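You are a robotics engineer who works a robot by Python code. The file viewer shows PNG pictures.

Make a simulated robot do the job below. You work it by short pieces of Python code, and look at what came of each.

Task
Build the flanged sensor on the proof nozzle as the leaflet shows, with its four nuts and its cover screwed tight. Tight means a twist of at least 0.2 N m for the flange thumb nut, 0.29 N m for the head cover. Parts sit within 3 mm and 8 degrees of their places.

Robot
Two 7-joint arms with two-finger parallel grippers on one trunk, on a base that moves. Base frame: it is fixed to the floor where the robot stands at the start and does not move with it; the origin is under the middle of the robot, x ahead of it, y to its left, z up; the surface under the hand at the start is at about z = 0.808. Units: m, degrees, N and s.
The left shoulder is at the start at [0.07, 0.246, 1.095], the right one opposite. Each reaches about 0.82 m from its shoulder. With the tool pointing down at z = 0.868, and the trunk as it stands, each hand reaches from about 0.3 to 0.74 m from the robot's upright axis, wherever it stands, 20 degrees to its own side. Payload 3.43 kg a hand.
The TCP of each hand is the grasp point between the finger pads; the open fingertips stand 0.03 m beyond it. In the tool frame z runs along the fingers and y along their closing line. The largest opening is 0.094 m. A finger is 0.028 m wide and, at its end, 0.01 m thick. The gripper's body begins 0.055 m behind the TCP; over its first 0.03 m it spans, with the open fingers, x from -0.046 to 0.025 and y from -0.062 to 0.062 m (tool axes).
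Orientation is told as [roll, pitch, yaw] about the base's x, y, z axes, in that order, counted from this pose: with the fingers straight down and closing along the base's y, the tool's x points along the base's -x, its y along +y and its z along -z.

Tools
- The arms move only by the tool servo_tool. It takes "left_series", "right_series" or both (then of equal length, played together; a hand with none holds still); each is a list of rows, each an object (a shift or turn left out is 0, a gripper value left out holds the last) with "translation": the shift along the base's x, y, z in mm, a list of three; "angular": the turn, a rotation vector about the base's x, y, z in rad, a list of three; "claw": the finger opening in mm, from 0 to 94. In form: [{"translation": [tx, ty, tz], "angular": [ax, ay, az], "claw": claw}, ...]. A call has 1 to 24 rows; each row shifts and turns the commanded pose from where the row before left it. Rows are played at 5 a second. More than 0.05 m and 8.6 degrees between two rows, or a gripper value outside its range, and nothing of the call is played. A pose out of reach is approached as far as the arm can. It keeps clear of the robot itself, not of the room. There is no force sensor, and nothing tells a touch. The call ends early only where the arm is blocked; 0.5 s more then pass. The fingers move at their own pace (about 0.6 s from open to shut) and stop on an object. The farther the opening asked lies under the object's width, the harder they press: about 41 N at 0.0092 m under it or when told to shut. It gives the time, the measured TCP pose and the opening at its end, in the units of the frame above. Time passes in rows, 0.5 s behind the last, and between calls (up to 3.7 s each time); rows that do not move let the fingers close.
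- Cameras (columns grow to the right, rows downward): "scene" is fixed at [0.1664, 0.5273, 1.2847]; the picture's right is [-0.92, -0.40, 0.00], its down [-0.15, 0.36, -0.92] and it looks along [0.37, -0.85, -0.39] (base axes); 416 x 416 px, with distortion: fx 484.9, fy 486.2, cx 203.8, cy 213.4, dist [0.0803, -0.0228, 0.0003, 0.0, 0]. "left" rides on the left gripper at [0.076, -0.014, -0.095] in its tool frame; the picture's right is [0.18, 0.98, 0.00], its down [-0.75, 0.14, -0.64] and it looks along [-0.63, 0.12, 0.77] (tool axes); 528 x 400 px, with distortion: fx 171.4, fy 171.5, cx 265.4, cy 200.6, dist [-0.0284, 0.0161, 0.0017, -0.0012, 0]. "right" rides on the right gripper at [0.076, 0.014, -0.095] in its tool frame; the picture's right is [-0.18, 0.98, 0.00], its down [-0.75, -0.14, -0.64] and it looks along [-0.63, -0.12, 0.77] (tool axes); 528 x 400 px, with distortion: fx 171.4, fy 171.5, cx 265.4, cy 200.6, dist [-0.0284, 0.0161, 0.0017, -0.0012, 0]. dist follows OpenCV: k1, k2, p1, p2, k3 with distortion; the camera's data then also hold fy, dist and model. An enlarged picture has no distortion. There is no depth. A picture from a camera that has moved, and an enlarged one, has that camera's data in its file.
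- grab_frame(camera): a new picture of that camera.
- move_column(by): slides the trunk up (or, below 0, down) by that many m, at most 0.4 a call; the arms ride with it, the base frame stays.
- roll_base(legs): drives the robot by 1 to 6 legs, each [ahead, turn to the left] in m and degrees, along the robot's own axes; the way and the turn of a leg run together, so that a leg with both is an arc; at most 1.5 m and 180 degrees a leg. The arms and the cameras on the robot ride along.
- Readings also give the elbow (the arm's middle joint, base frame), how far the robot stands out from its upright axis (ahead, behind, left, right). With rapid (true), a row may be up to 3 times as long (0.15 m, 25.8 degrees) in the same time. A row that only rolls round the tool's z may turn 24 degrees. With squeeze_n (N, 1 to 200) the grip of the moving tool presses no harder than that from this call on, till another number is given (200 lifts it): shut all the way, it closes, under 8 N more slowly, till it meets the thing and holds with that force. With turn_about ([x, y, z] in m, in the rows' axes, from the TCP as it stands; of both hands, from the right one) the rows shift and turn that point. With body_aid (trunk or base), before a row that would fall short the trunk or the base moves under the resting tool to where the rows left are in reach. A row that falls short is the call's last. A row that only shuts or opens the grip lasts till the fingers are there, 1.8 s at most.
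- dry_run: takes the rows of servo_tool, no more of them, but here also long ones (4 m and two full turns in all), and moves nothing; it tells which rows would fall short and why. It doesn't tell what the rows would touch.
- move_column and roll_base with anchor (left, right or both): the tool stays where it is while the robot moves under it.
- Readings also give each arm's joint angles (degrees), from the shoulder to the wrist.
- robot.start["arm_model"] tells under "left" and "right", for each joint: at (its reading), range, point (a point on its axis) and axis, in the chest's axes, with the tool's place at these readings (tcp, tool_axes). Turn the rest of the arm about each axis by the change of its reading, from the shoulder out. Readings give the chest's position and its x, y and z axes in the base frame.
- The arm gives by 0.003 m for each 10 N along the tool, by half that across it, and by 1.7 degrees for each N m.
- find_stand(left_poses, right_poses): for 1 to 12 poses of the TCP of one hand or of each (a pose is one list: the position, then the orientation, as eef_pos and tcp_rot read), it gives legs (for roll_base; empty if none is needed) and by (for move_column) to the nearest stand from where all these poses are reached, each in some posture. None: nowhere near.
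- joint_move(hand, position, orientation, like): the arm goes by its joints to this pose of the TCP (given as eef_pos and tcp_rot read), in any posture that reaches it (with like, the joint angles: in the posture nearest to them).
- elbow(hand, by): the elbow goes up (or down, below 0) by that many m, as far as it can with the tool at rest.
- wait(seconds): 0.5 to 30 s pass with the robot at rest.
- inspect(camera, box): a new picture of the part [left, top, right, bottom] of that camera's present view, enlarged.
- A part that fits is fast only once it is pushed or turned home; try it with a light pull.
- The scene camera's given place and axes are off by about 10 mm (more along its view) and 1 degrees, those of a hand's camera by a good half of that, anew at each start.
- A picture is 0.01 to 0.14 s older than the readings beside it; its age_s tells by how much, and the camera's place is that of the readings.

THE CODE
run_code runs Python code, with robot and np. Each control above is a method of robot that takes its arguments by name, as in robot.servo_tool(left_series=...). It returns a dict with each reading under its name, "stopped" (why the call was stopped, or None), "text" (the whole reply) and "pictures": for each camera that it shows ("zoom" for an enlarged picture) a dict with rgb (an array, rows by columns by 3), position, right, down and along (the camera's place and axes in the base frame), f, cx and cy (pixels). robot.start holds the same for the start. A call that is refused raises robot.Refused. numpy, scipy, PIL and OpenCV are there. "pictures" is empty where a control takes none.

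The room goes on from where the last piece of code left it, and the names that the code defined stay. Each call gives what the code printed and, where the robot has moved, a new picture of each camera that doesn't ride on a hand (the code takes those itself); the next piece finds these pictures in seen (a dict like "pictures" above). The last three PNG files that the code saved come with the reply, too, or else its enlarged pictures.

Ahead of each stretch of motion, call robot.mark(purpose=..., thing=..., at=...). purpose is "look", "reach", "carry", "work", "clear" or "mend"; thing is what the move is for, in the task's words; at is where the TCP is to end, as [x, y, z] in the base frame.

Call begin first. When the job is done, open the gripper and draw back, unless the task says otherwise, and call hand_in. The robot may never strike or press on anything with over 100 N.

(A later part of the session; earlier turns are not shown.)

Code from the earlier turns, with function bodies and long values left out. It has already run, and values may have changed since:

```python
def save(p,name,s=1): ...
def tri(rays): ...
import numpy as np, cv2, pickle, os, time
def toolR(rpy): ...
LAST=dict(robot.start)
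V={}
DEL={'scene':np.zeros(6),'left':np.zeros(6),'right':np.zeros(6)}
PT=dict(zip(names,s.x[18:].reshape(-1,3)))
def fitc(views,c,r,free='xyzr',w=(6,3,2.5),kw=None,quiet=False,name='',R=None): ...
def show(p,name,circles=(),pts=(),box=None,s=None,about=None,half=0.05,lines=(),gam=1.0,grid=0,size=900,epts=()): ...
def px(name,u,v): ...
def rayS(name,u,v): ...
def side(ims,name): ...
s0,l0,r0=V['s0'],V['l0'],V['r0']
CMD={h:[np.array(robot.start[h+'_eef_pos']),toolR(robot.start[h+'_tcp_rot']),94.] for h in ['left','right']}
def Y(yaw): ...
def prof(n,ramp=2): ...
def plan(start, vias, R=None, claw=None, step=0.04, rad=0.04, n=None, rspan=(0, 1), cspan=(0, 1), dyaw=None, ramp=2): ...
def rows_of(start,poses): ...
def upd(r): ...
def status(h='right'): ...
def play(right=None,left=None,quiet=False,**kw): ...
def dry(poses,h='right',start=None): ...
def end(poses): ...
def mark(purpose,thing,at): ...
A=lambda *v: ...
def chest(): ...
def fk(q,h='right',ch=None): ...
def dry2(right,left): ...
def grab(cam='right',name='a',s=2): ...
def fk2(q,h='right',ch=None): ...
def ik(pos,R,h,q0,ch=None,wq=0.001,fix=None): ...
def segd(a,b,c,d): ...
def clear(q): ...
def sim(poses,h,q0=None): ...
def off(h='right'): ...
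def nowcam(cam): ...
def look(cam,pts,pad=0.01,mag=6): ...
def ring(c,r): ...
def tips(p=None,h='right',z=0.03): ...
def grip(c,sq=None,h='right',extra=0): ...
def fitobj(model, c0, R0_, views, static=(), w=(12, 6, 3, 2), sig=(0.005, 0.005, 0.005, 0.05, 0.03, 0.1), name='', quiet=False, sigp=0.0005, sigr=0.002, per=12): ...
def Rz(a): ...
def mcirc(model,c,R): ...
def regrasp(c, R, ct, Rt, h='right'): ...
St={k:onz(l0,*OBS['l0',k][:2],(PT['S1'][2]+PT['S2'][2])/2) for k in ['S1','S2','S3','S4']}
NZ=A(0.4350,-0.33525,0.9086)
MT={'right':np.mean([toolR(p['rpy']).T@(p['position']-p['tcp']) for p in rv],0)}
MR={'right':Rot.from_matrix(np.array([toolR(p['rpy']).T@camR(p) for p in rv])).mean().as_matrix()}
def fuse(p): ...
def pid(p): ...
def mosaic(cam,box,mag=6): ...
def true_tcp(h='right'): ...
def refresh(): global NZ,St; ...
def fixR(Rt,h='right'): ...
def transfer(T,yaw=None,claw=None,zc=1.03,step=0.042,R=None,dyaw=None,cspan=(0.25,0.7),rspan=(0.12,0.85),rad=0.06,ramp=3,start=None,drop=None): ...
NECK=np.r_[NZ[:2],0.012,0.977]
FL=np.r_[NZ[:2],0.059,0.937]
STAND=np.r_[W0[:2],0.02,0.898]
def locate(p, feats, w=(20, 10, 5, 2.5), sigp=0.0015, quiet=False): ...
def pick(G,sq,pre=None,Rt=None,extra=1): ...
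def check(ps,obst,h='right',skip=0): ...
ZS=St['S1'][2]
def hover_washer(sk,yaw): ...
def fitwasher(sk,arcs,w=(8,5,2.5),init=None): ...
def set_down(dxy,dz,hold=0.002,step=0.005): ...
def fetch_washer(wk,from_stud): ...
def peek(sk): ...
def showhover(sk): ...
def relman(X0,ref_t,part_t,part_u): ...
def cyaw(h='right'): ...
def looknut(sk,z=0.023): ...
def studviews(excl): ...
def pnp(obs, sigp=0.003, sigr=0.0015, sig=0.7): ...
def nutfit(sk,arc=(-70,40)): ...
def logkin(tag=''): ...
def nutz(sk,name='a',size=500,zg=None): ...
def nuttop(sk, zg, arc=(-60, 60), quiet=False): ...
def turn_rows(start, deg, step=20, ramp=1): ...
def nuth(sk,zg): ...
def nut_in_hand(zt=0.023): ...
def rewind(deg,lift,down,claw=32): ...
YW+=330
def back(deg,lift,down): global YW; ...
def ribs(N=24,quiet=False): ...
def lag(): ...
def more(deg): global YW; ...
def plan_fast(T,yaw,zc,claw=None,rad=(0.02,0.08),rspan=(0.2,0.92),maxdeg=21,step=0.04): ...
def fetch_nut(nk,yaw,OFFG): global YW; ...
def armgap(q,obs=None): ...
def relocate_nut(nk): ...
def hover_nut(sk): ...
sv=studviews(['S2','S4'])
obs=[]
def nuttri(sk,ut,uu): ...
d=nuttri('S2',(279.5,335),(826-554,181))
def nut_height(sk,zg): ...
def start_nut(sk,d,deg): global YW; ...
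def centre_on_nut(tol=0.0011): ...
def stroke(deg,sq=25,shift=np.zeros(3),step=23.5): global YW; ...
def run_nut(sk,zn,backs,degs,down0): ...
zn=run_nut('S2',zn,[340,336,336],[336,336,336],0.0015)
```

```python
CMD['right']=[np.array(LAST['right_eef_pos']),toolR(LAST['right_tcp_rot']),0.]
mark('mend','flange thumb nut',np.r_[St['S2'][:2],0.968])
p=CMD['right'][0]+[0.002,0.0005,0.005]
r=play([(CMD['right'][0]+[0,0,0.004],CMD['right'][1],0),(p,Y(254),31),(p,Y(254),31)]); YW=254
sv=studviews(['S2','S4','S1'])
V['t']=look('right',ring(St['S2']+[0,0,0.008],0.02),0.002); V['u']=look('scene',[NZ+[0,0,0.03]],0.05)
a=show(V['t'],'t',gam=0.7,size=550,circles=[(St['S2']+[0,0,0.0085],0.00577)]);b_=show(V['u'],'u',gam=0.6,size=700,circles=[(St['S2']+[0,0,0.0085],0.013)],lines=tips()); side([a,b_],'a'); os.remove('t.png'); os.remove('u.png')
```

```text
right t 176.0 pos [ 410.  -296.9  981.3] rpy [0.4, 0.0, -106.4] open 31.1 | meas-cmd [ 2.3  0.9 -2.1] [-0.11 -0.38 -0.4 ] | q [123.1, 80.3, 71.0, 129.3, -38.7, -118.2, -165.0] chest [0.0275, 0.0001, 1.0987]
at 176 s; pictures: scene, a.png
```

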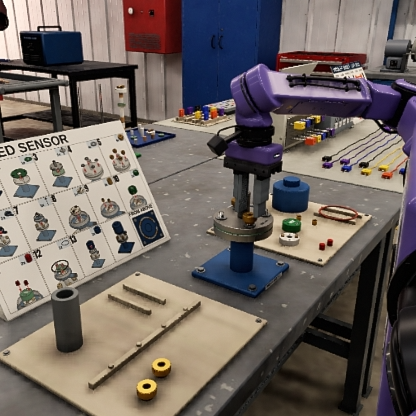

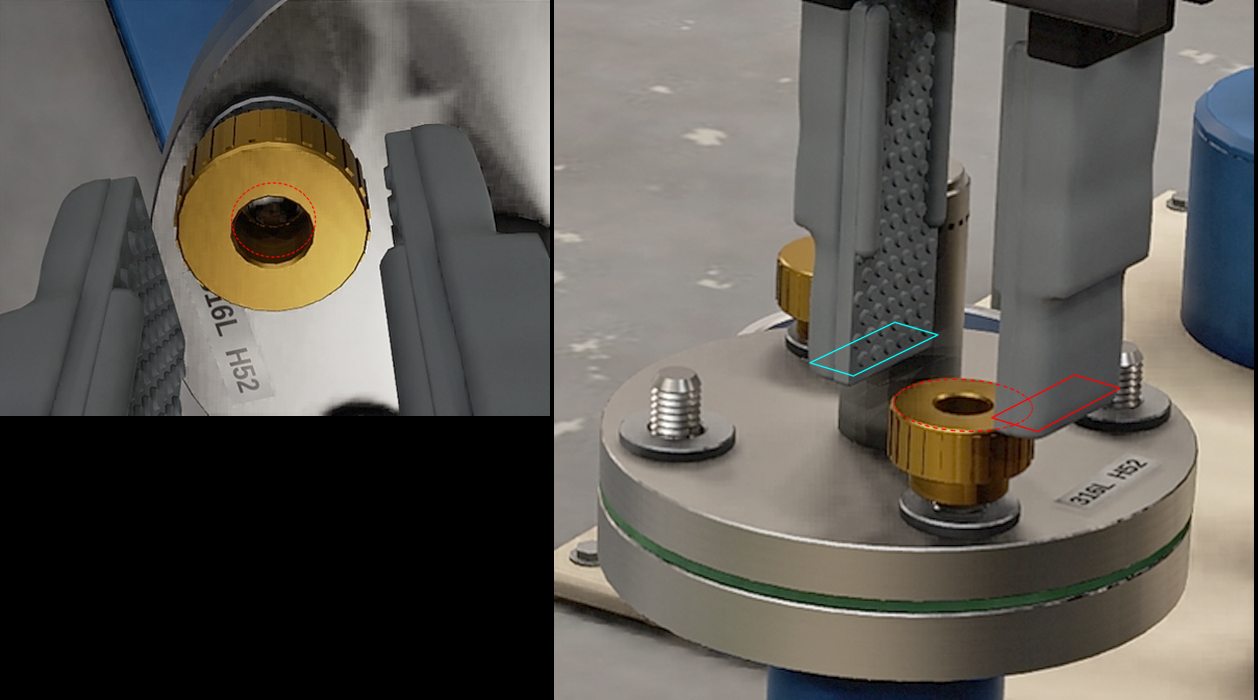

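```python
zn=nut_height('S2',0.0087)
locate(V['t'],[(St['S2']+[0,0,zn],0.00577,dict(pol=1))],w=(20,10,5,3),sigp=0.0012)
v=nut_in_hand(0.036)
t,Rt=true_tcp(); print(np.round((t-St['S2'])*1000,2),np.round(Rt.T@(St['S2']+[0,0,zn]-t)*1000,2))
```

```text
nut top 8.6 34
locate c [0. 0. 0.] rpy [0. 0. 0.] sd [5. 5. 5.] [2.86 1.72 5.73] | hand err [ 0.77  1.19 -0.76] [ 0. -0. -0.]
    v0c-1:69/69(-0.0)
   nut in hand: fixed z [-1.39 -1.06 35.99] by hole [-0.66 -0.92 34.72] by rim [-1.3  -1.04 35.85] r 5.828 12.994 101
[ 0.84  0.47 43.4 ] [-0.7  -0.92 34.79]
at 176 s; pictures: 388_zoom.png, 389_zoom.png
```

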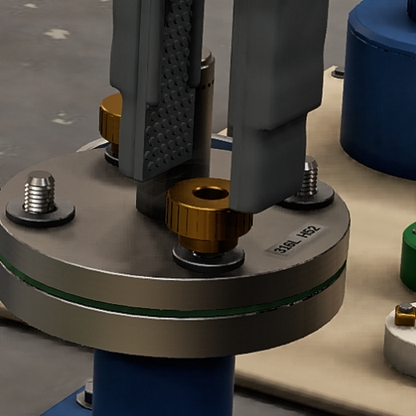

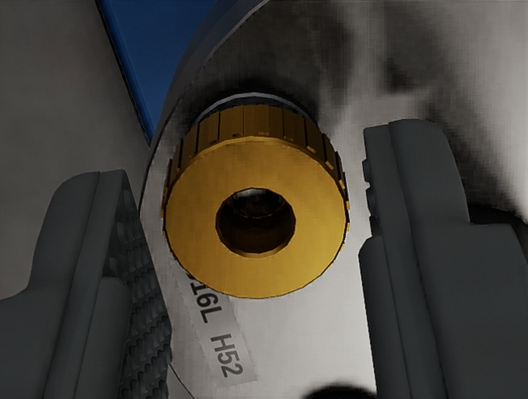

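```python
def zerr(): return LAST['right_eef_pos'][2]-CMD['right'][0][2]
def rewind(deg,lift,down,claw=31):
    p,R,_=CMD['right']; ps=[(p+[0,0,0.0008],R,claw),(p+[0,0,lift*0.6],R,claw),(p+[0,0,lift],R,claw)]
    ps+=turn_rows(ps[-1],-deg,step=23.5,ramp=0); R=ps[-1][1]
    ps+=[(p+[0,0,lift*f-down*(1-f)],R,claw) for f in (0.7,0.3,0)]
    return play(ps)
def run_nut(sk,zn,backs,degs,down0,z0,sq=25):
    for i,(bk,dg) in enumerate(zip(backs,degs)):
        if bk:
            r=back(bk,0.0115+(0.00995-zn),down0 if i==0 else 0.0014); assert not r['stopped']
        assert zerr()-z0<0.003,('hand is held up',zerr(),z0)
        v=nut_in_hand(); assert 0.019<v[2]<0.026 and np.linalg.norm(v[:2])<0.003,v
        t,Rt=true_tcp(); e=Rt@np.r_[v[0]+0.0003,v[1]+0.00025,0]; e[2]=0
        if np.linalg.norm(e)<0.0012: e=0*e
        print('   shift',np.round(e*1000,2))
        r=stroke(dg,sq=sq,shift=e); assert not r['stopped'] and 0.024<LAST['right_opening']<0.028
        z2=nut_height(sk,max(zn-dg/360*0.0015,0.0054))
        if zn-z2<0.0007: return z2
        zn=z2
    return zn
z0=zerr()
mark('work','flange thumb nut',np.r_[St['S2'][:2],0.968])
r=play(plan(CMD['right'],[CMD['right'][0]+[-0.0008,0.0,-0.0125]],n=4))
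zn=run_nut('S2',zn,[0,336],[336,336],0.0014,z0)
side([nuth('S2',zn)],'a'); print(YW,lag())
```

```text
right t 177.4 pos [ 408.7 -297.9  968.7] rpy [0.4, 0.0, -106.4] open 31.1 | meas-cmd [ 1.8 -0.1 -2.2] [-0.11 -0.38 -0.4 ] | q [121.7, 80.7, 70.3, 129.9, -41.4, -116.1, -166.0] chest [0.0272, 0.0001, 1.0987] 
   nut in hand: fixed z [-0.71 -0.05 23.  ] by hole [-0.74 -0.06 23.05] by rim [-1.25 -0.15 23.86] r 5.767 12.884 104
   shift [-0. -0.  0.]
right t 181.7 pos [ 410.2 -296.8  967.3] rpy [0.1, 0.4, -82.5] open 25.9 | meas-cmd [ 3.3  1.  -3.6] [ 0.41 -0.05 -0.5 ] | q [165.2, 70.3, 23.0, 129.9, -41.4, -98.4, 157.9] chest [0.028, -0.0004, 1.0989] 
   nut top 7.23 35
right t 186.6 pos [ 408.8 -296.3  967. ] rpy [0.4, 0.1, -106.4] open 30.7 | meas-cmd [ 1.9  1.5 -2.5] [-0.02 -0.41 -0.4 ] | q [117.9, 81.0, 73.7, 130.1, -42.0, -116.3, -166.0] chest [0.027, -0.0008, 1.0992] 
   nut in hand: fixed z [-1.07  0.21 23.  ] by hole [-0.69  0.27 22.39] by rim [-1.37  0.15 23.47] r 5.8 12.927 100
   shift [ 0. -0.  0.]
right t 190.9 pos [ 410.3 -296.9  965.2] rpy [0.0, 0.4, -82.3] open 25.8 | meas-cmd [ 3.4  0.9 -4.3] [ 0.4   0.05 -0.3 ] | q [160.6, 73.1, 27.9, 129.9, -42.3, -101.5, 159.8] chest [0.028, 0.0008, 1.1003] 
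   nut top 5.83 36
-82 -0.31
at 191 s; pictures: scene, a.png
```

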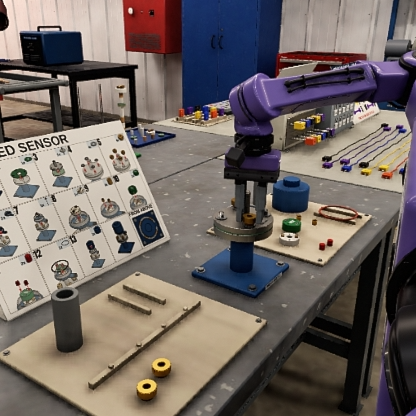

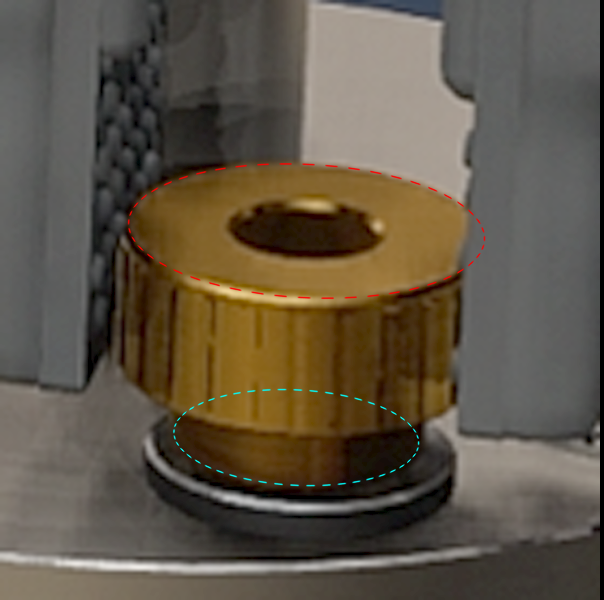

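```python
def finish_nut(sk,zn,bk,deg,z0):
    r=back(bk,0.0115+(0.00995-zn),0.0008); assert not r['stopped'] and zerr()-z0<0.003
    v=nut_in_hand(); assert 0.019<v[2]<0.026 and np.linalg.norm(v[:2])<0.003,v
    r=stroke(deg,sq=200,step=18); assert 0.024<LAST['right_opening']<0.028
    z2=nut_height(sk,0.0054); l1=lag(); q1=LAST['right_joint angles'][6]; ribs()
    return z2,l1,q1
def release_nut(l1,q1):
    mark('clear','flange thumb nut',CMD['right'][0]+[0,0,0.07])
    grip(36); l2=lag(); print('lag',l1,l2,'twist ~',round((l1-l2)/1.7,2),'N m; joint',q1,LAST['right_joint angles'][6])
zn,l1,q1=finish_nut('S2',zn,336,150,z0); print(l1)
if l1>0.1: release_nut(l1,q1)
side([nuth('S2',zn)],'a')
```

```text
right t 195.8 pos [ 407.9 -296.4  966.1] rpy [0.4, 0.1, -106.3] open 30.8 | meas-cmd [ 1.   1.4 -2.6] [-0.02 -0.41 -0.3 ] | q [120.3, 80.9, 71.6, 130.1, -41.6, -116.1, -166.2] chest [0.0277, 0.0004, 1.0977] 
   nut in hand: fixed z [-0.72  0.27 23.  ] by hole [-0.81  0.26 23.14] by rim [-1.55  0.13 24.31] r 5.763 12.835 100
right t 198.9 pos [ 409.7 -296.9  966.5] rpy [0.2, 0.3, 104.2] open 25.4 | meas-cmd [ 2.8  0.9 -2.2] [-0.34  0.12  0.2 ] | q [130.8, 79.7, 60.1, 129.8, -41.9, -113.7, -18.2] chest [0.0266, -0.0002, 1.0986] 
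   nut top 5.52 38
   rib phase -7.22 strength 0.257 nut [-0.3  -0.01 22.  ]
0.08
at 199 s; pictures: scene, a.png
```

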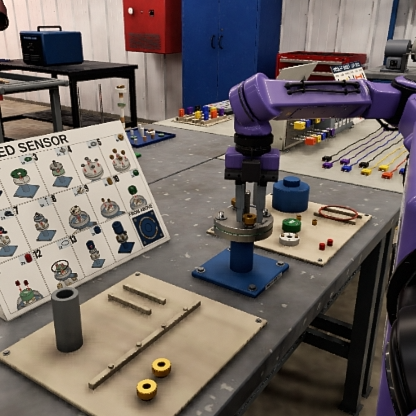

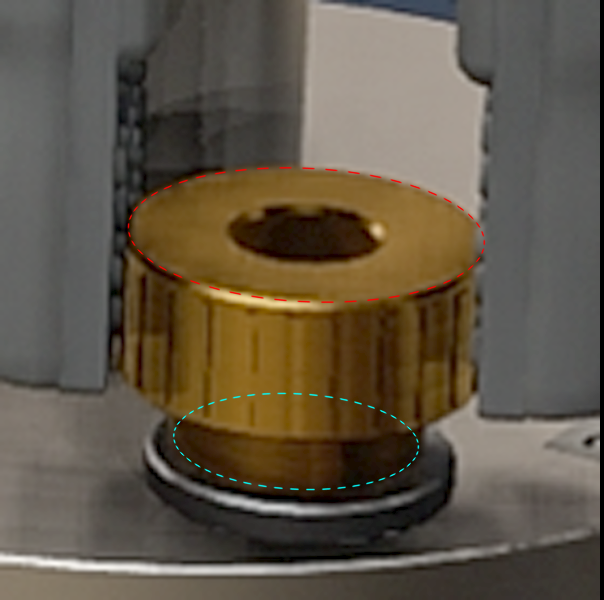

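```python
r=play(turn_rows(CMD['right'],20,step=10,ramp=0)); YW-=20; ribs(); l1=lag(); q1=LAST['right_joint angles'][6]
release_nut(l1,q1); ribs(); save(V['t'],'a.png',0.6)
```

```text
right t 199.8 pos [ 409.5 -297.1  966.5] rpy [-0.2, 0.3, 83.9] open 25.6 | meas-cmd [ 2.6  0.7 -2.2] [-0.32 -0.17 -0.1 ] | q [133.8, 79.5, 57.0, 130.0, -42.2, -112.8, 1.4] chest [0.0265, -0.0005, 1.0985] 
   rib phase 2.27 strength 0.238 nut [-0.53 -0.03 22.  ]
right t 200.5 pos [ 408.6 -297.3  966.5] rpy [0.1, 0.1, 83.7] open 35.6 | meas-cmd [ 1.7  0.5 -2.2] [-0.09  0.11 -0.3 ] | q [133.8, 79.4, 56.9, 129.8, -41.9, -112.8, 1.6] chest [0.0263, -0.0005, 1.0985] 
lag -0.08 -0.35 twist ~ 0.16 N m; joint 1.4 1.6
   rib phase -4.8 strength 0.037 nut [-0.57 -0.8  22.  ]
at 201 s; pictures: scene, a.png
```

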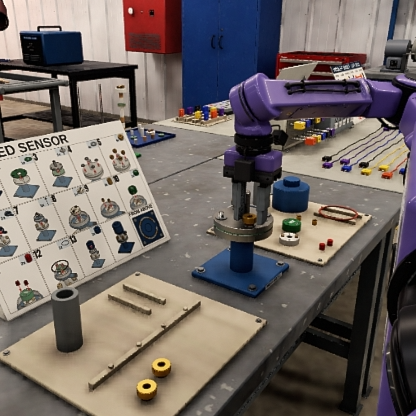

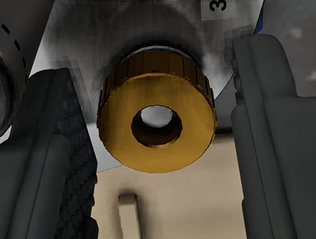

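```python
print('true-cmd now',off())
def fetch_nut(nk,yaw,OFFG):
    global YW
    G=np.r_[PT[nk][:2],0.8452]
    ps=transfer(G-OFFG,yaw,None,zc=1.03,rad=[0.02,0.08],dyaw=yaw-YW,rspan=(0.14,0.92)); ck=check(ps,[NECK,STAND]); print(len(ps),ck); assert min(ck)>2
    o=sim(ps,'right'); print('arm gap',min(armgap(q)['neck'] for q,e in o),np.round(o[-1][0]))
    txt=robot.dry_run(right_series=rows_of(CMD['right'],ps))['text']; print(txt); assert 'every row' in txt
    mark('reach','flange thumb nut',G); r=play(ps); YW=yaw; print(armgap(LAST['right_joint angles']))
    V['t']=look('right',ring(PT[nk],0.016),0.002)
    locate(V['t'],[(PT[nk],0.00577,dict(pol=1))],w=(40,20,10,5,3),sigp=0.0012)
    t,Rt=true_tcp(); print('err',np.round((t-G)*1000,2),'true-cmd',np.round((t-CMD['right'][0])*1000,2),'true-eef',np.round((t-LAST['right_eef_pos'])*1000,2))
    cs=[(PT[nk],0.00577),(PT[nk],0.013)]; show(V['t'],'a',circles=cs,lines=tips(),gam=0.8,size=450)
    return G
G=fetch_nut('nut3',168,A(0.003,0.0008,-0.003))
```

```text
true-cmd now [ 0.0012 -0.0001 -0.0026]
17 [11, 116]
arm gap 0.138 [ 95.  19.  77. 104. -62. -93. -55.]
every row is in reach
right t 204.8 pos [440.8  10.8 845.5] rpy [0.3, 0.2, 167.7] open 35.6 | meas-cmd [ 2.9 -0.6 -2.7] [-0.34 -0.13 -0.3 ] | q [94.9, 18.3, 76.6, 103.9, -62.3, -92.6, -54.9] chest [0.0274, -0.0001, 1.1003] 
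{'neck': 0.139, 'insert': 0.361}
locate c [0. 0. 0.] rpy [0. 0. 0.] sd [5. 5. 5.] [2.86 1.72 5.73] | hand err [ 1.59  0.96 -1.1 ] [ 0. -0. -0.]
    v0c-1:77/77(-0.0)
err [ 0.51 -1.21 -0.58] true-cmd [ 3.51 -0.41 -3.58] true-eef [ 0.57  0.21 -0.88]
at 205 s; pictures: scene, a.png
```

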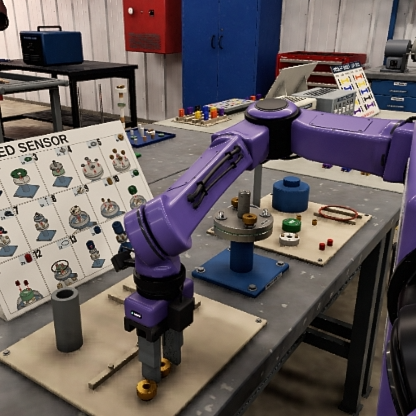

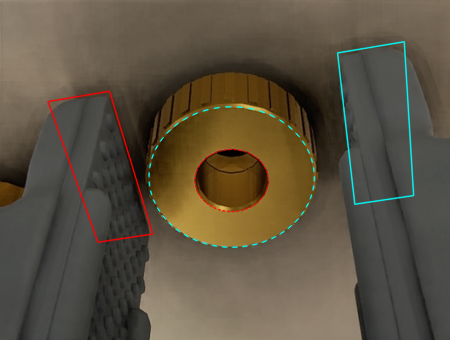

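```python
Tp=CMD['right'][0]+[-0.0005,0.0013,0.0005]
r=play([(Tp,CMD['right'][1],36),(Tp,CMD['right'][1],0)],squeeze_n=25); assert 0.025<LAST['right_opening']<0.028
OFF=A(0.003,0.002,-0.003)
NUTS={k:np.r_[St[k][:2],0.0136,0.9425] for k in St}
def hover_nut(sk,yaw):
    global YW
    T=np.r_[St[sk][:2],ZS+0.005+0.0167+0.023]
    ps=transfer(T-OFF,yaw,zc=1.045 if sk=='S1' else 1.02,rad=[0.08,0.03],dyaw=yaw-YW,rspan=(0.1,0.85)); ck=check(ps,[NECK,FL,STAND]); print(len(ps),ck); assert min(ck)>2
    o=sim(ps,'right'); print('arm gap',min(armgap(q)['neck'] for q,e in o),np.round(o[-1][0]),round(max(e for q,e in o),2))
    txt=robot.dry_run(right_series=rows_of(CMD['right'],ps))['text']; print(txt); assert 'every row' in txt
    mark('carry','flange thumb nut',np.r_[St[sk][:2],0.9425+0.023]); r=play(ps); YW=yaw; print([l for l in r['text'].split('\n') if 'allow' in l or 'right_elbow' in l])
    t,Rt=true_tcp(); nc=t+Rt@A(0,0,0.023)
    V['t']=look('right',np.r_[ring(nc,0.016),ring(St[sk]-[0,0,0.012],0.014)],0.002,mag=6); V['u']=look('scene',[nc,St[sk]],0.02)
    a=show(V['t'],'t',gam=0.7,size=550,circles=[(St[sk],0.00368),(St[sk]*[1,1,0]+[0,0,0.9255],0.011)],about=St[sk]+[0,0,0.010],half=0.026);b_=show(V['u'],'u',gam=0.6,size=550,about=St[sk]+[0,0,0.010],half=0.026,circles=[(St[sk],0.00368),(St[sk]+[0,0,0.0217],0.013)]); side([a,b_],'a'); os.remove('t.png'); os.remove('u.png')
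hover_nut('S1',246)
refs={'S2':(St['S2']+[0,0,0.0055],0.00577),'S4':(St['S4']+[0,0,0.0055],0.00577),'S3':(St['S3'],0.00368)}
sv=[(k,look('right',[c_],0.007)) for k,(c_,r_) in refs.items()]
side([show(p,'',about=refs[k][0],half=0.012,circles=[refs[k]],size=350,gam=0.8) for k,p in sv],'b')
```

```text
right t 205.9 pos [440.3  12.7 846.2] rpy [0.1, -0.1, 167.6] open 25.8 | meas-cmd [ 2.9 -0.  -2.5] [-0.08  0.12 -0.4 ] | q [95.6, 18.1, 76.9, 103.6, -61.0, -93.0, -55.0] chest [0.028, 0.0004, 1.0951] 
18 [10, 15, 128]
arm gap 0.143 [  98.   92.   99.  128.  -35. -128. -163.] 0.0
every row is in reach
right t 210.5 pos [ 395.9 -360.1  981.6] rpy [0.1, 0.2, -114.4] open 25.8 | meas-cmd [ 1.5  1.  -2.9] [ 0.14 -0.17 -0.4 ] | q [94.8, 91.5, 100.6, 128.4, -37.1, -125.7, -163.7] chest [0.0286, 0.0003, 1.0991] 
['right_elbow: [0.0906, -0.5391, 1.1004]', "right joints allow a turn about the tool's z of: [330.0, 0.0]"]
at 211 s; pictures: scene, a.png, b.png
```

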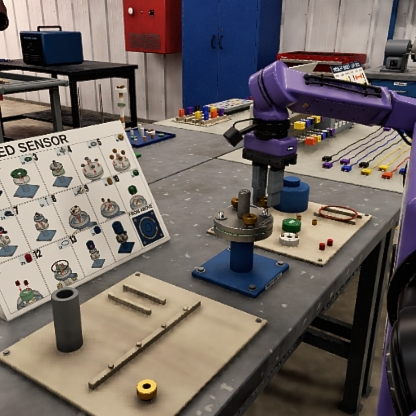

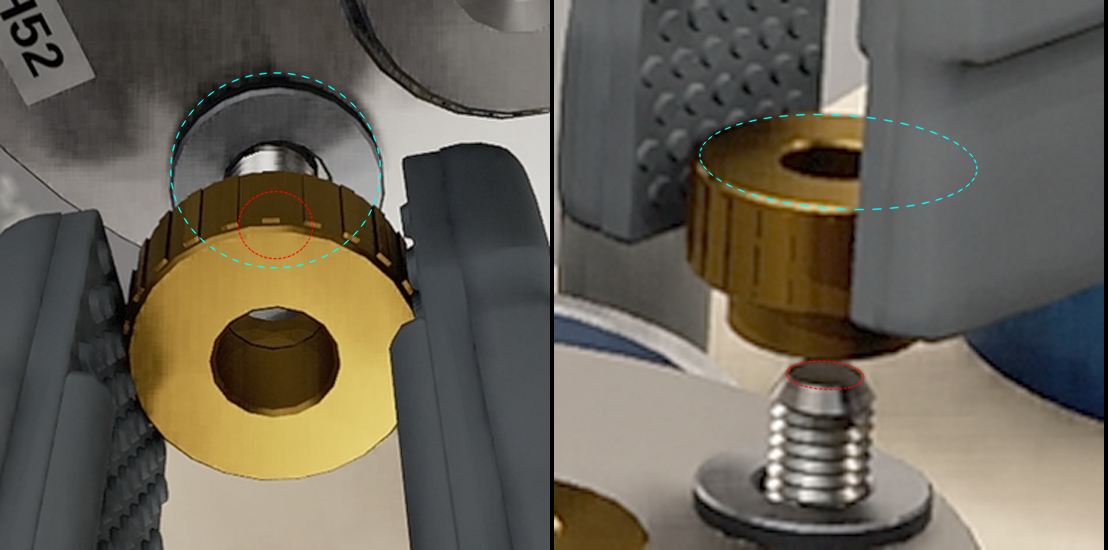

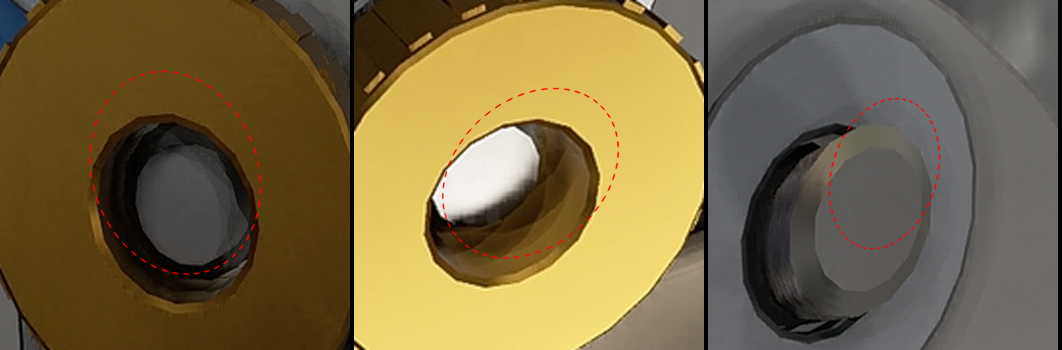

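```python
obs=[]
for (k,p),uv in zip(sv,[(174,214),(512-354,203),(872-708,219)]):
    show(p,'',about=refs[k][0],half=0.012,size=350); obs.append((p,refs[k][0],px('',*uv)))
pnp(obs,sigp=0.002,sig=1.5)
d=nuttri('S1',(275,362),(839-554,162)); assert np.linalg.norm(d[:2])<0.003
z0=zerr()
zn=start_nut('S1',d,306)
side([nuth('S1',zn)],'a'); print(YW,z0)
```

```text
hand err [1.53 1.58 0.28] [-0.02 -0.   -0.  ] res [ 0.6 -0.8  0.9  1.  -1.2 -0.1] true-cmd [ 3.77  2.41 -2.63] true-eef [2.29 1.46 0.29]
rel [ 0.04 -0.52 21.39] miss [np.float64(0.0), np.float64(0.0)] in hand [-1.19 -0.32 23.68]
right t 212.0 pos [ 395.6 -360.6  970.4] rpy [0.1, 0.2, -114.4] open 25.8 | meas-cmd [ 1.2 -0.1 -2. ] [ 0.14 -0.17 -0.4 ] | q [93.9, 92.0, 99.5, 128.9, -39.7, -123.2, -165.4] chest [0.0279, 0.0005, 1.0989] 
   nut top 11.5 16
right t 215.8 pos [ 396.2 -359.3  970.6] rpy [0.2, 0.1, -60.2] open 25.8 | meas-cmd [ 1.8  1.2 -1.8] [ 0.19 -0.12 -0.2 ] | q [113.7, 92.0, 79.8, 128.8, -39.7, -123.9, 140.9] chest [0.0282, 0.0003, 1.0988] 
   nut top 10.27 38
-60 -0.002914794176472224
at 216 s; pictures: scene, a.png
```

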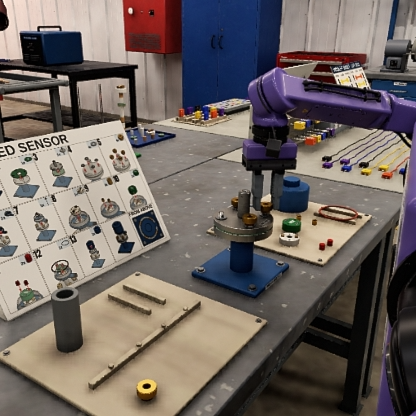

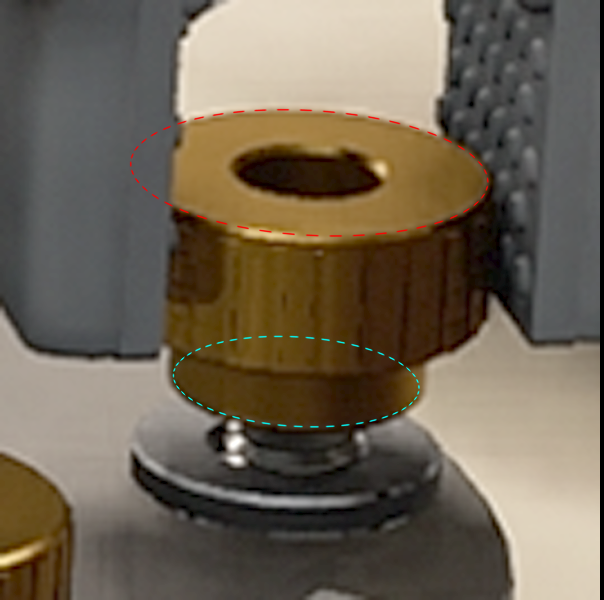

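```python
zn=run_nut('S1',zn,[306]*3,[306]*3,0.0012,z0)
print(zn); assert zn<0.0068
zn,l1,q1=finish_nut('S1',zn,306,306,z0); print(l1)
side([nuth('S1',zn)],'a')
```

```text
right t 220.5 pos [ 396.4 -359.6  968.1] rpy [0.2, 0.1, -114.3] open 30.9 | meas-cmd [ 2.   0.9 -3.1] [ 0.01 -0.22 -0.3 ] | q [115.8, 92.0, 77.5, 128.9, -40.2, -123.8, -164.9] chest [0.0281, -0.0, 1.0988] 
   nut in hand: fixed z [-1.53 -1.25 22.99] by hole [-0.76 -1.1  21.79] by rim [-1.14 -1.17 22.39] r 5.83 13.048 114
   shift [-0. -0.  0.]
right t 224.5 pos [ 395.9 -359.5  967.4] rpy [0.2, 0.2, -60.3] open 25.8 | meas-cmd [ 1.5  1.  -3.8] [ 0.27 -0.07 -0.3 ] | q [131.7, 92.3, 61.6, 128.9, -40.1, -124.2, 141.2] chest [0.0279, 0.0001, 1.0988] 
   nut top 8.98 37
right t 229.9 pos [ 395.6 -360.9  967.7] rpy [0.3, 0.3, -114.3] open 30.9 | meas-cmd [ 1.2 -0.4 -2.1] [ 0.15 -0.4  -0.3 ] | q [129.4, 92.6, 63.9, 129.0, -40.5, -124.0, -165.2] chest [0.0281, -0.0, 1.0988] 
   nut in hand: fixed z [-1.25 -1.36 22.99] by hole [-0.07 -1.13 21.13] by rim [-0.47 -1.21 21.77] r 5.864 13.118 110
   shift [-0.  0.  0.]
right t 234.3 pos [ 397.  -360.3  967.2] rpy [0.3, 0.2, -60.5] open 25.8 | meas-cmd [ 2.6  0.2 -2.6] [ 0.32 -0.16 -0.5 ] | q [143.5, 93.0, 50.0, 129.0, -40.1, -125.2, 141.9] chest [0.0298, 0.0004, 1.0992] 
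   nut top 7.73 36
right t 239.2 pos [ 395.9 -359.   966.7] rpy [0.3, 0.3, -114.3] open 30.8 | meas-cmd [ 1.5  1.5 -1.7] [ 0.15 -0.4  -0.3 ] | q [137.5, 92.9, 55.9, 129.3, -40.6, -124.5, -164.6] chest [0.028, -0.0003, 1.1003] 
   nut in hand: fixed z [-1.2  -0.52 22.99] by hole [-0.26 -0.34 21.5 ] by rim [-0.77 -0.44 22.31] r 5.845 13.057 111
   shift [-0. -0.  0.]
right t 243.3 pos [ 396.4 -360.1  964.9] rpy [0.2, 0.4, -59.9] open 25.6 | meas-cmd [ 2.   0.4 -3.5] [0.45 0.03 0.1 ] | q [151.7, 93.3, 41.7, 128.9, -40.0, -125.8, 141.8] chest [0.0287, -0.0004, 1.099] 
   nut top 6.45 37
0.00645289287029116
right t 248.0 pos [ 396.5 -360.3  965.4] rpy [0.4, 0.2, -114.2] open 30.7 | meas-cmd [ 2.1  0.2 -2.2] [ 0.02 -0.45 -0.2 ] | q [142.9, 92.9, 50.4, 129.2, -40.9, -124.7, -164.5] chest [0.0264, -0.0015, 1.0989] 
   nut in hand: fixed z [-0.85 -1.33 22.99] by hole [-0.12 -1.19 21.83] by rim [-0.82 -1.33 22.94] r 5.828 12.985 116
right t 252.9 pos [ 396.2 -359.9  965.3] rpy [0.4, 0.4, -59.7] open 25.4 | meas-cmd [ 1.8  0.6 -2.3] [ 0.55 -0.14  0.3 ] | q [156.7, 93.9, 37.0, 128.9, -39.9, -126.4, 141.9] chest [0.0266, -0.0013, 1.0989] 
   nut top 5.49 36
   rib phase 7.44 strength 0.053 nut [ 0.03 -0.11 22.  ]
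0.31
at 253 s; pictures: scene, a.png
```

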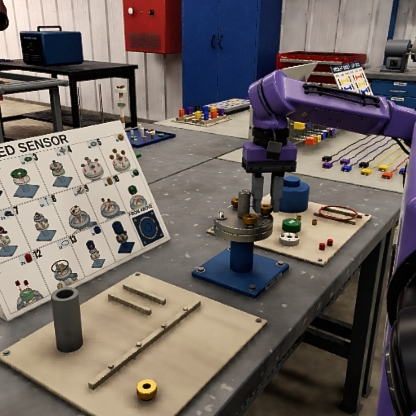

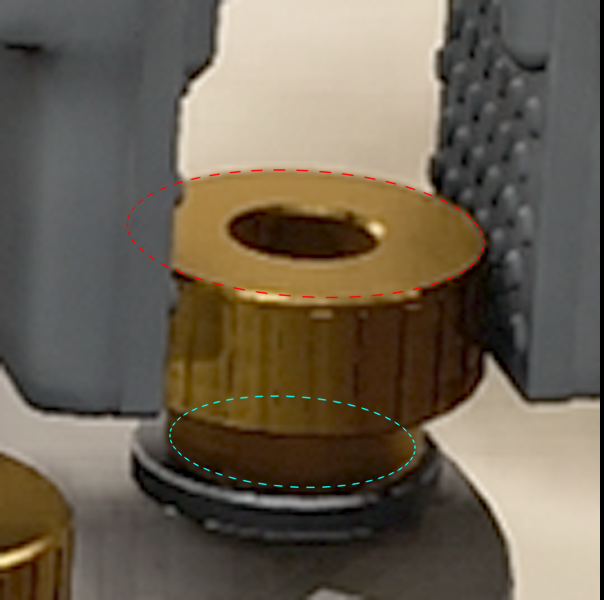

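```python
mark('clear','flange thumb nut',CMD['right'][0]+[0,0,0.07])
grip(31); print('lag',l1,lag())
G=np.r_[PT['nut4'][:2],0.8452]; OFFG=A(0.0035,-0.0003,-0.0035)
st=CMD['right']; p0=st[0]; T=G-OFFG
ps=plan(st,[np.r_[p0[:2],1.05],np.r_[T[:2],1.05],T],R=Y(165),claw=36,rad=[0.025,0.1],rspan=(0.11,0.92),dyaw=225,n=23,ramp=3,cspan=(0.3,0.31))
rw=rows_of(st,ps); print(max(np.linalg.norm(x['translation']) for x in rw),max(np.degrees(np.linalg.norm(x['angular'])) for x in rw))
print(check(ps,[NECK,STAND,NUTS['S2']])); o=sim(ps,'right'); print('arm gap',min(armgap(q)['neck'] for q,e in o),np.round(o[-1][0]))
dry(ps)
```

```text
right t 253.7 pos [ 394.8 -359.7  966.5] rpy [0.2, 0.0, -60.3] open 30.3 | meas-cmd [ 0.4  0.8 -1.1] [ 0.1  -0.17 -0.3 ] | q [156.8, 93.7, 36.9, 129.1, -39.9, -126.6, 142.8] chest [0.0263, -0.0015, 1.0989] 
lag 0.31 -0.3
33.3350492425015 14.059868630494783
[2, 120, 23]
arm gap 0.099 [  78.   10.   94.   96.  -66. -113.  -43.]
every row is in reach
at 254 s; pictures: scene
```

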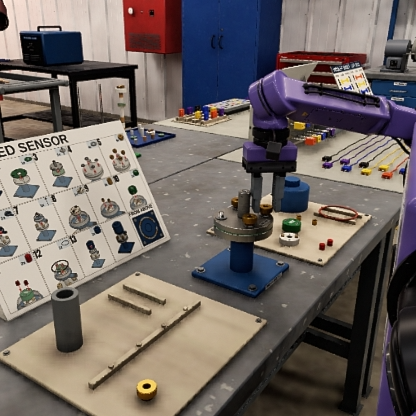

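```python
ps=plan(st,[np.r_[p0[:2],1.05],np.r_[T[:2],1.05],T],R=Y(90),claw=36,rad=[0.025,0.1],rspan=(0.11,0.97),dyaw=150,n=24,ramp=2,cspan=(0.3,0.31))
rw=rows_of(st,ps); md=max(np.degrees(np.linalg.norm(x['angular'])) for x in rw); print(max(np.linalg.norm(x['translation']) for x in rw),md)
ck=check(ps,[NECK,STAND,NUTS['S2']]); o=sim(ps,'right'); g=min(armgap(q)['neck'] for q,e in o); print(ck,'arm gap',g,np.round(o[-1][0]))
assert g>0.12 and md<8.6
txt=robot.dry_run(right_series=rw)['text']; assert 'every row' in txt
mark('reach','flange thumb nut',G); r=play(ps); YW=90; nk='nut4'
V['t']=look('right',ring(PT[nk],0.016),0.002)
locate(V['t'],[(PT[nk],0.00577,dict(pol=1))],w=(40,20,10,5,3),sigp=0.0012)
t,Rt=true_tcp(); print('err',np.round((t-G)*1000,2),'true-cmd',np.round((t-CMD['right'][0])*1000,2))
show(V['t'],'a',circles=[(PT[nk],0.00577),(PT[nk],0.013)],lines=tips(),gam=0.8,size=450)
```

```text
30.242 8.009033243456699
[2, 116, 23] arm gap 0.142 [ 92.  10.  80.  96. -61. -96.  26.]
right t 259.8 pos [435.9  60.3 846.2] rpy [0.3, 0.2, 89.8] open 35.7 | meas-cmd [ 0.6  0.7 -2.5] [-0.2  0.3 -0.2] | q [90.0, 9.8, 82.2, 96.1, -61.7, -99.0, 27.0] chest [0.0271, -0.0006, 1.0957] 
locate c [0. 0. 0.] rpy [0. 0. 0.] sd [5. 5. 5.] [2.86 1.72 5.73] | hand err [ 1.53 -0.66  1.88] [ 0. -0. -0.]
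    v0c-1:38/80(-0.9)
err [-1.34 -0.41  2.88] true-cmd [ 2.16 -0.71 -0.62]
at 260 s; pictures: scene, a.png
```

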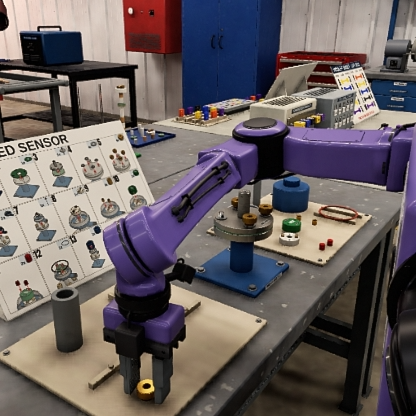

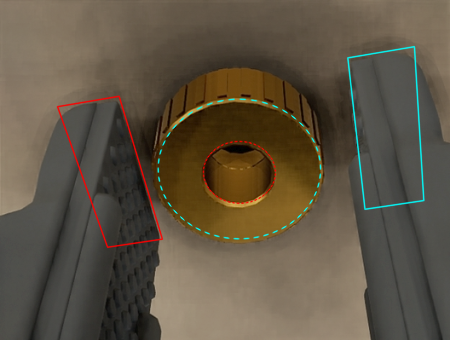

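```python
Tp=CMD['right'][0]+[0.0010,-0.0011,0.0]
r=play([(Tp,CMD['right'][1],36),(Tp,CMD['right'][1],0)],squeeze_n=25); assert 0.025<LAST['right_opening']<0.028
OFF=A(0.0035,0.0022,-0.0028)
def hover_nut(sk,yaw):
    global YW
    T=np.r_[St[sk][:2],ZS+0.005+0.0167+0.023]
    ps=transfer(T-OFF,yaw,zc=1.03,rad=[0.08,0.03],dyaw=yaw-YW,rspan=(0.03,0.93),ramp=2); ck=check(ps,[NECK,FL,STAND]); print(len(ps),ck); assert min(ck)>2
    o=sim(ps,'right'); g=min(armgap(q)['neck'] for q,e in o); print('arm gap',g,np.round(o[-1][0]),round(max(e for q,e in o),2)); assert g>0.11
    txt=robot.dry_run(right_series=rows_of(CMD['right'],ps))['text']; print(txt); assert 'every row' in txt
    mark('carry','flange thumb nut',np.r_[St[sk][:2],0.9425+0.023]); r=play(ps); YW=yaw; print([l for l in r['text'].split('\n') if 'allow' in l or 'right_elbow' in l])
    t,Rt=true_tcp(); nc=t+Rt@A(0,0,0.023)
    V['t']=look('right',np.r_[ring(nc,0.016),ring(St[sk]-[0,0,0.012],0.014)],0.002,mag=6); V['u']=look('scene',[nc,St[sk]],0.02)
    a=show(V['t'],'t',gam=0.7,size=550,circles=[(St[sk],0.00368),(St[sk]*[1,1,0]+[0,0,0.9255],0.011)],about=St[sk]+[0,0,0.010],half=0.026);b_=show(V['u'],'u',gam=0.6,size=550,about=St[sk]+[0,0,0.010],half=0.026,circles=[(St[sk],0.00368),(St[sk]+[0,0,0.0217],0.013)]); side([a,b_],'a'); os.remove('t.png'); os.remove('u.png')
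hover_nut('S3',243)
refs={k:(St[k]+[0,0,0.0055],0.00577) for k in ['S2','S4','S1']}
sv=[(k,look('right',[c_],0.007)) for k,(c_,r_) in refs.items()]
side([show(p,'',about=refs[k][0],half=0.012,circles=[refs[k]],size=350,gam=0.8) for k,p in sv],'b')
```

```text
right t 260.8 pos [438.   59.4 845.6] rpy [0.4, 0.2, 89.7] open 25.8 | meas-cmd [ 1.7  0.9 -3.1] [-0.2  0.4 -0.3] | q [90.0, 10.2, 82.2, 96.1, -61.5, -99.0, 26.6] chest [0.0271, -0.0007, 1.0957] 
23 [13, 15, 116]
arm gap 0.134 [  54.   62.  147.  115.  -24. -162. -127.] 0.0
every row is in reach
right t 265.9 pos [ 472.2 -310.8  981.6] rpy [0.0, 0.0, -117.2] open 25.8 | meas-cmd [ 2.9  1.3 -2.7] [ 0.   0.  -0.2] | q [75.1, 70.4, 120.7, 115.2, -38.3, -134.5, -149.2] chest [0.0266, -0.0004, 1.0994] 
['right_elbow: [0.1891, -0.5134, 1.0786]', "right joints allow a turn about the tool's z of: [340.0, -40.0]"]
at 266 s; pictures: scene, a.png, b.png
```

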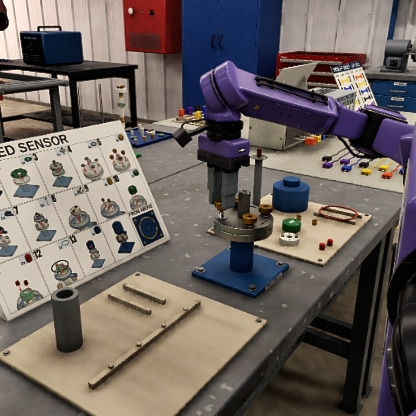

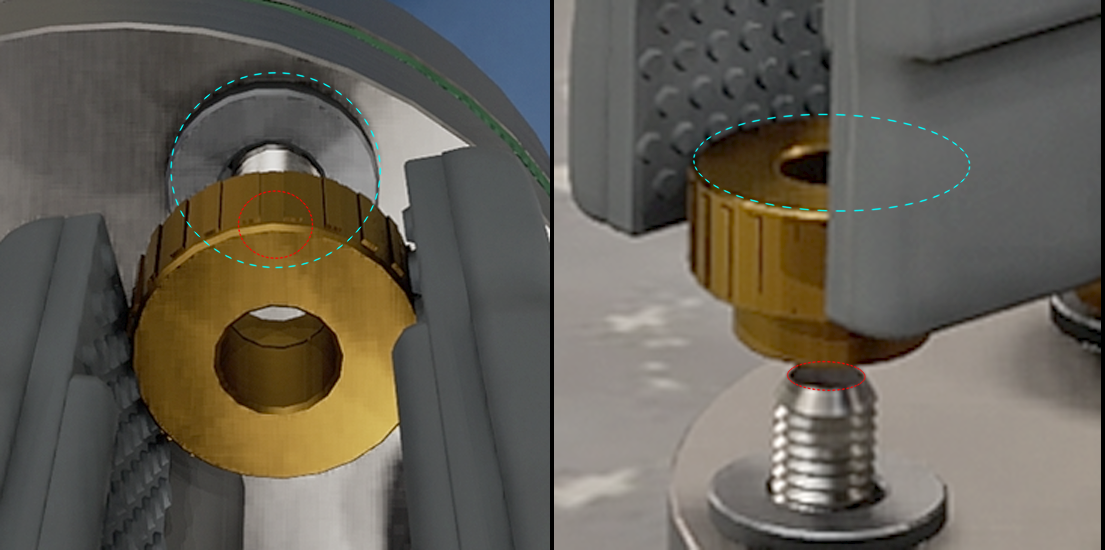

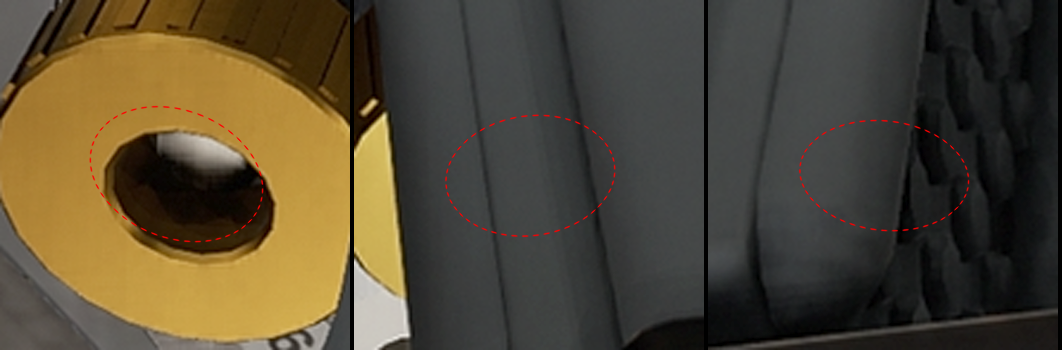

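```python
k,p=sv[0]; show(p,'',about=refs[k][0],half=0.012,size=350)
pnp([(p,refs[k][0],px('',189,196))],sigp=0.002,sig=1.0)
d=nuttri('S3',(278.5,360),(834-554,163)); assert np.linalg.norm(d[:2])<0.003
z0=zerr()
zn=start_nut('S3',d,305)
side([nuth('S3',zn)],'a'); print(YW,z0)
```

```text
hand err [ 0.19  1.47 -0.65] [ 0. -0. -0.] res [-0.  -0.1] true-cmd [ 3.    2.19 -2.96] true-eef [ 0.11  0.88 -0.24]
rel [-0.42  0.05 21.71] miss [np.float64(0.1), np.float64(0.1)] in hand [ 0.07  0.03 22.83]
right t 267.9 pos [ 472.  -309.9  972.9] rpy [0.2, 0.2, -117.1] open 25.8 | meas-cmd [2.3 2.3 1. ] [ 0.09 -0.27 -0.1 ] | q [73.4, 70.6, 120.9, 115.6, -40.8, -132.4, -150.8] chest [0.0267, 0.0001, 1.1006] 
   nut top 11.42 11
right t 271.6 pos [ 472.2 -310.2  970. ] rpy [0.3, -0.1, -61.9] open 25.8 | meas-cmd [ 2.5  2.  -1.9] [ 0.05 -0.31  0.1 ] | q [114.2, 72.5, 75.6, 115.5, -42.9, -114.5, 142.3] chest [0.0267, 0.0, 1.0986] 
   nut top 10.21 37
-62 -0.002714794176472246
at 272 s; pictures: scene, a.png
```

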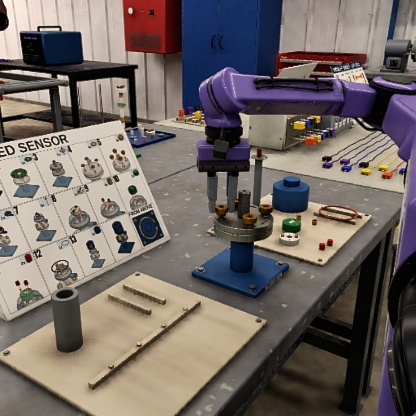

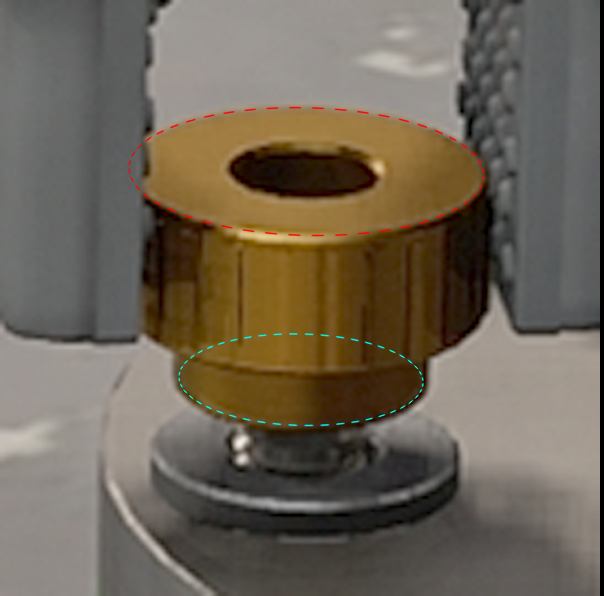

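```python
zn=run_nut('S3',zn,[305]*3,[305]*3,0.0008,z0)
print(zn); assert zn<0.0068
zn,l1,q1=finish_nut('S3',zn,305,305,z0); print(l1)
side([nuth('S3',zn)],'a')
```

```text
right t 276.1 pos [ 470.6 -310.3  968.8] rpy [0.3, -0.1, -117.3] open 30.5 | meas-cmd [ 0.9  1.9 -2.3] [-0.23 -0.22 -0.3 ] | q [70.5, 70.0, 124.1, 115.8, -40.6, -134.3, -149.3] chest [0.0277, 0.0, 1.098] 
   nut in hand: fixed z [-1.33 -0.36 23.  ] by hole [-0.59 -0.23 21.83] by rim [ 0.08 -0.11 20.79] r 5.829 13.232 90
   shift [0. 0. 0.]
right t 280.1 pos [ 471.4 -311.7  968.4] rpy [0.2, 0.1, -62.5] open 25.8 | meas-cmd [ 1.7  0.5 -2.7] [ 0.18 -0.13 -0.5 ] | q [112.5, 72.8, 77.2, 115.7, -43.1, -114.8, 142.9] chest [0.0282, 0.0003, 1.0977] 
   nut top 8.95 36
right t 284.9 pos [ 471.  -312.   968.3] rpy [0.1, 0.1, -117.2] open 31.0 | meas-cmd [ 1.3  0.2 -1.4] [ 0.04 -0.13 -0.2 ] | q [68.6, 69.8, 125.7, 115.9, -41.0, -134.6, -149.1] chest [0.0292, -0.0003, 1.0977] 
   nut in hand: fixed z [-0.98 -0.65 23.  ] by hole [-0.1  -0.49 21.61] by rim [ 0.56 -0.36 20.56] r 5.84 13.258 93
   shift [0. 0. 0.]
right t 289.0 pos [ 471.8 -310.8  966.2] rpy [0.3, 0.1, -62.2] open 25.5 | meas-cmd [ 2.1  1.4 -3.5] [ 0.23 -0.22 -0.2 ] | q [111.2, 72.9, 78.5, 115.7, -43.4, -115.2, 142.9] chest [0.0276, -0.0008, 1.097] 
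   nut top 7.68 35
right t 293.7 pos [ 470.3 -310.   966.7] rpy [0.2, -0.1, -117.5] open 30.7 | meas-cmd [ 0.6  2.2 -1.6] [-0.18 -0.13 -0.5 ] | q [69.0, 70.0, 124.6, 116.0, -41.9, -133.4, -149.9] chest [0.028, -0.0002, 1.1014] 
   nut in hand: fixed z [-1.21 -0.46 23.  ] by hole [-0.2  -0.27 21.4 ] by rim [ 0.41 -0.16 20.44] r 5.85 13.273 87
   shift [0. 0. 0.]
right t 297.8 pos [ 472.  -310.7  965.1] rpy [0.2, 0.1, -62.3] open 26.0 | meas-cmd [ 2.3  1.5 -3.2] [ 0.18 -0.13 -0.3 ] | q [112.3, 72.8, 77.0, 115.7, -43.6, -114.4, 142.5] chest [0.0274, -0.0007, 1.0965] 
   nut top 6.39 36
0.006386293650776365
right t 302.5 pos [ 471.6 -310.5  965.3] rpy [0.3, 0.0, -117.6] open 30.7 | meas-cmd [ 1.9  1.7 -2.2] [-0.14 -0.27 -0.6 ] | q [70.3, 70.1, 123.9, 115.9, -41.3, -133.6, -149.6] chest [0.0274, -0.0007, 1.096] 
   nut in hand: fixed z [-1.26 -0.63 23.  ] by hole [-0.2  -0.43 21.32] by rim [ 0.22 -0.35 20.66] r 5.855 13.246 85
right t 307.4 pos [ 472.7 -311.   965. ] rpy [0.1, 0.1, -61.8] open 25.2 | meas-cmd [ 3.   1.2 -2.5] [ 0.14 -0.04  0.2 ] | q [112.4, 72.6, 76.8, 115.5, -43.4, -114.5, 142.1] chest [0.0272, -0.0009, 1.096] 
   nut top 5.43 37
   rib phase -0.07 strength 0.054 nut [ 0.07 -0.24 22.  ]
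0.21
at 307 s; pictures: scene, a.png
```

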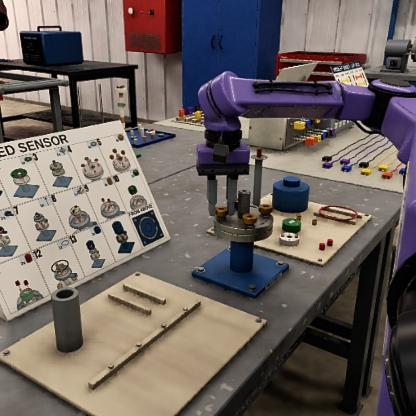

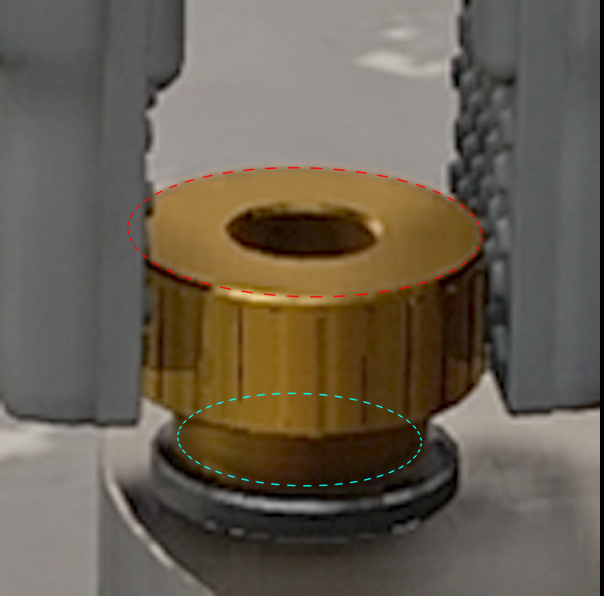

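```python
pickle.dump(dict(PT=PT,DEL=DEL,St=St,NZ=NZ,MT=MT,MR=MR),open('state.pkl','wb'))
HB=PT['rim'].copy(); print(HB)
a=show(r0,'hr',about=HB+[0,-0.012,-0.015],half=0.075,size=700,gam=0.6,circles=[(HB,0.03985),(HB,0.043)])
b_=show(l0,'hl',box=[0,200,380,640],size=700,gam=0.55,circles=[(HB,0.03985),(HB,0.043)]); side([a,b_],'a'); os.remove('hr.png'); os.remove('hl.png')
V['lf6']=mosaic('scene',[0,205,68,273]); show(V['lf6'],'b',box=[0,0,300,400],size=900,gam=0.7)
```

```text
[ 0.4986 -0.5422  0.8506]
at 307 s; pictures: a.png, b.png
```

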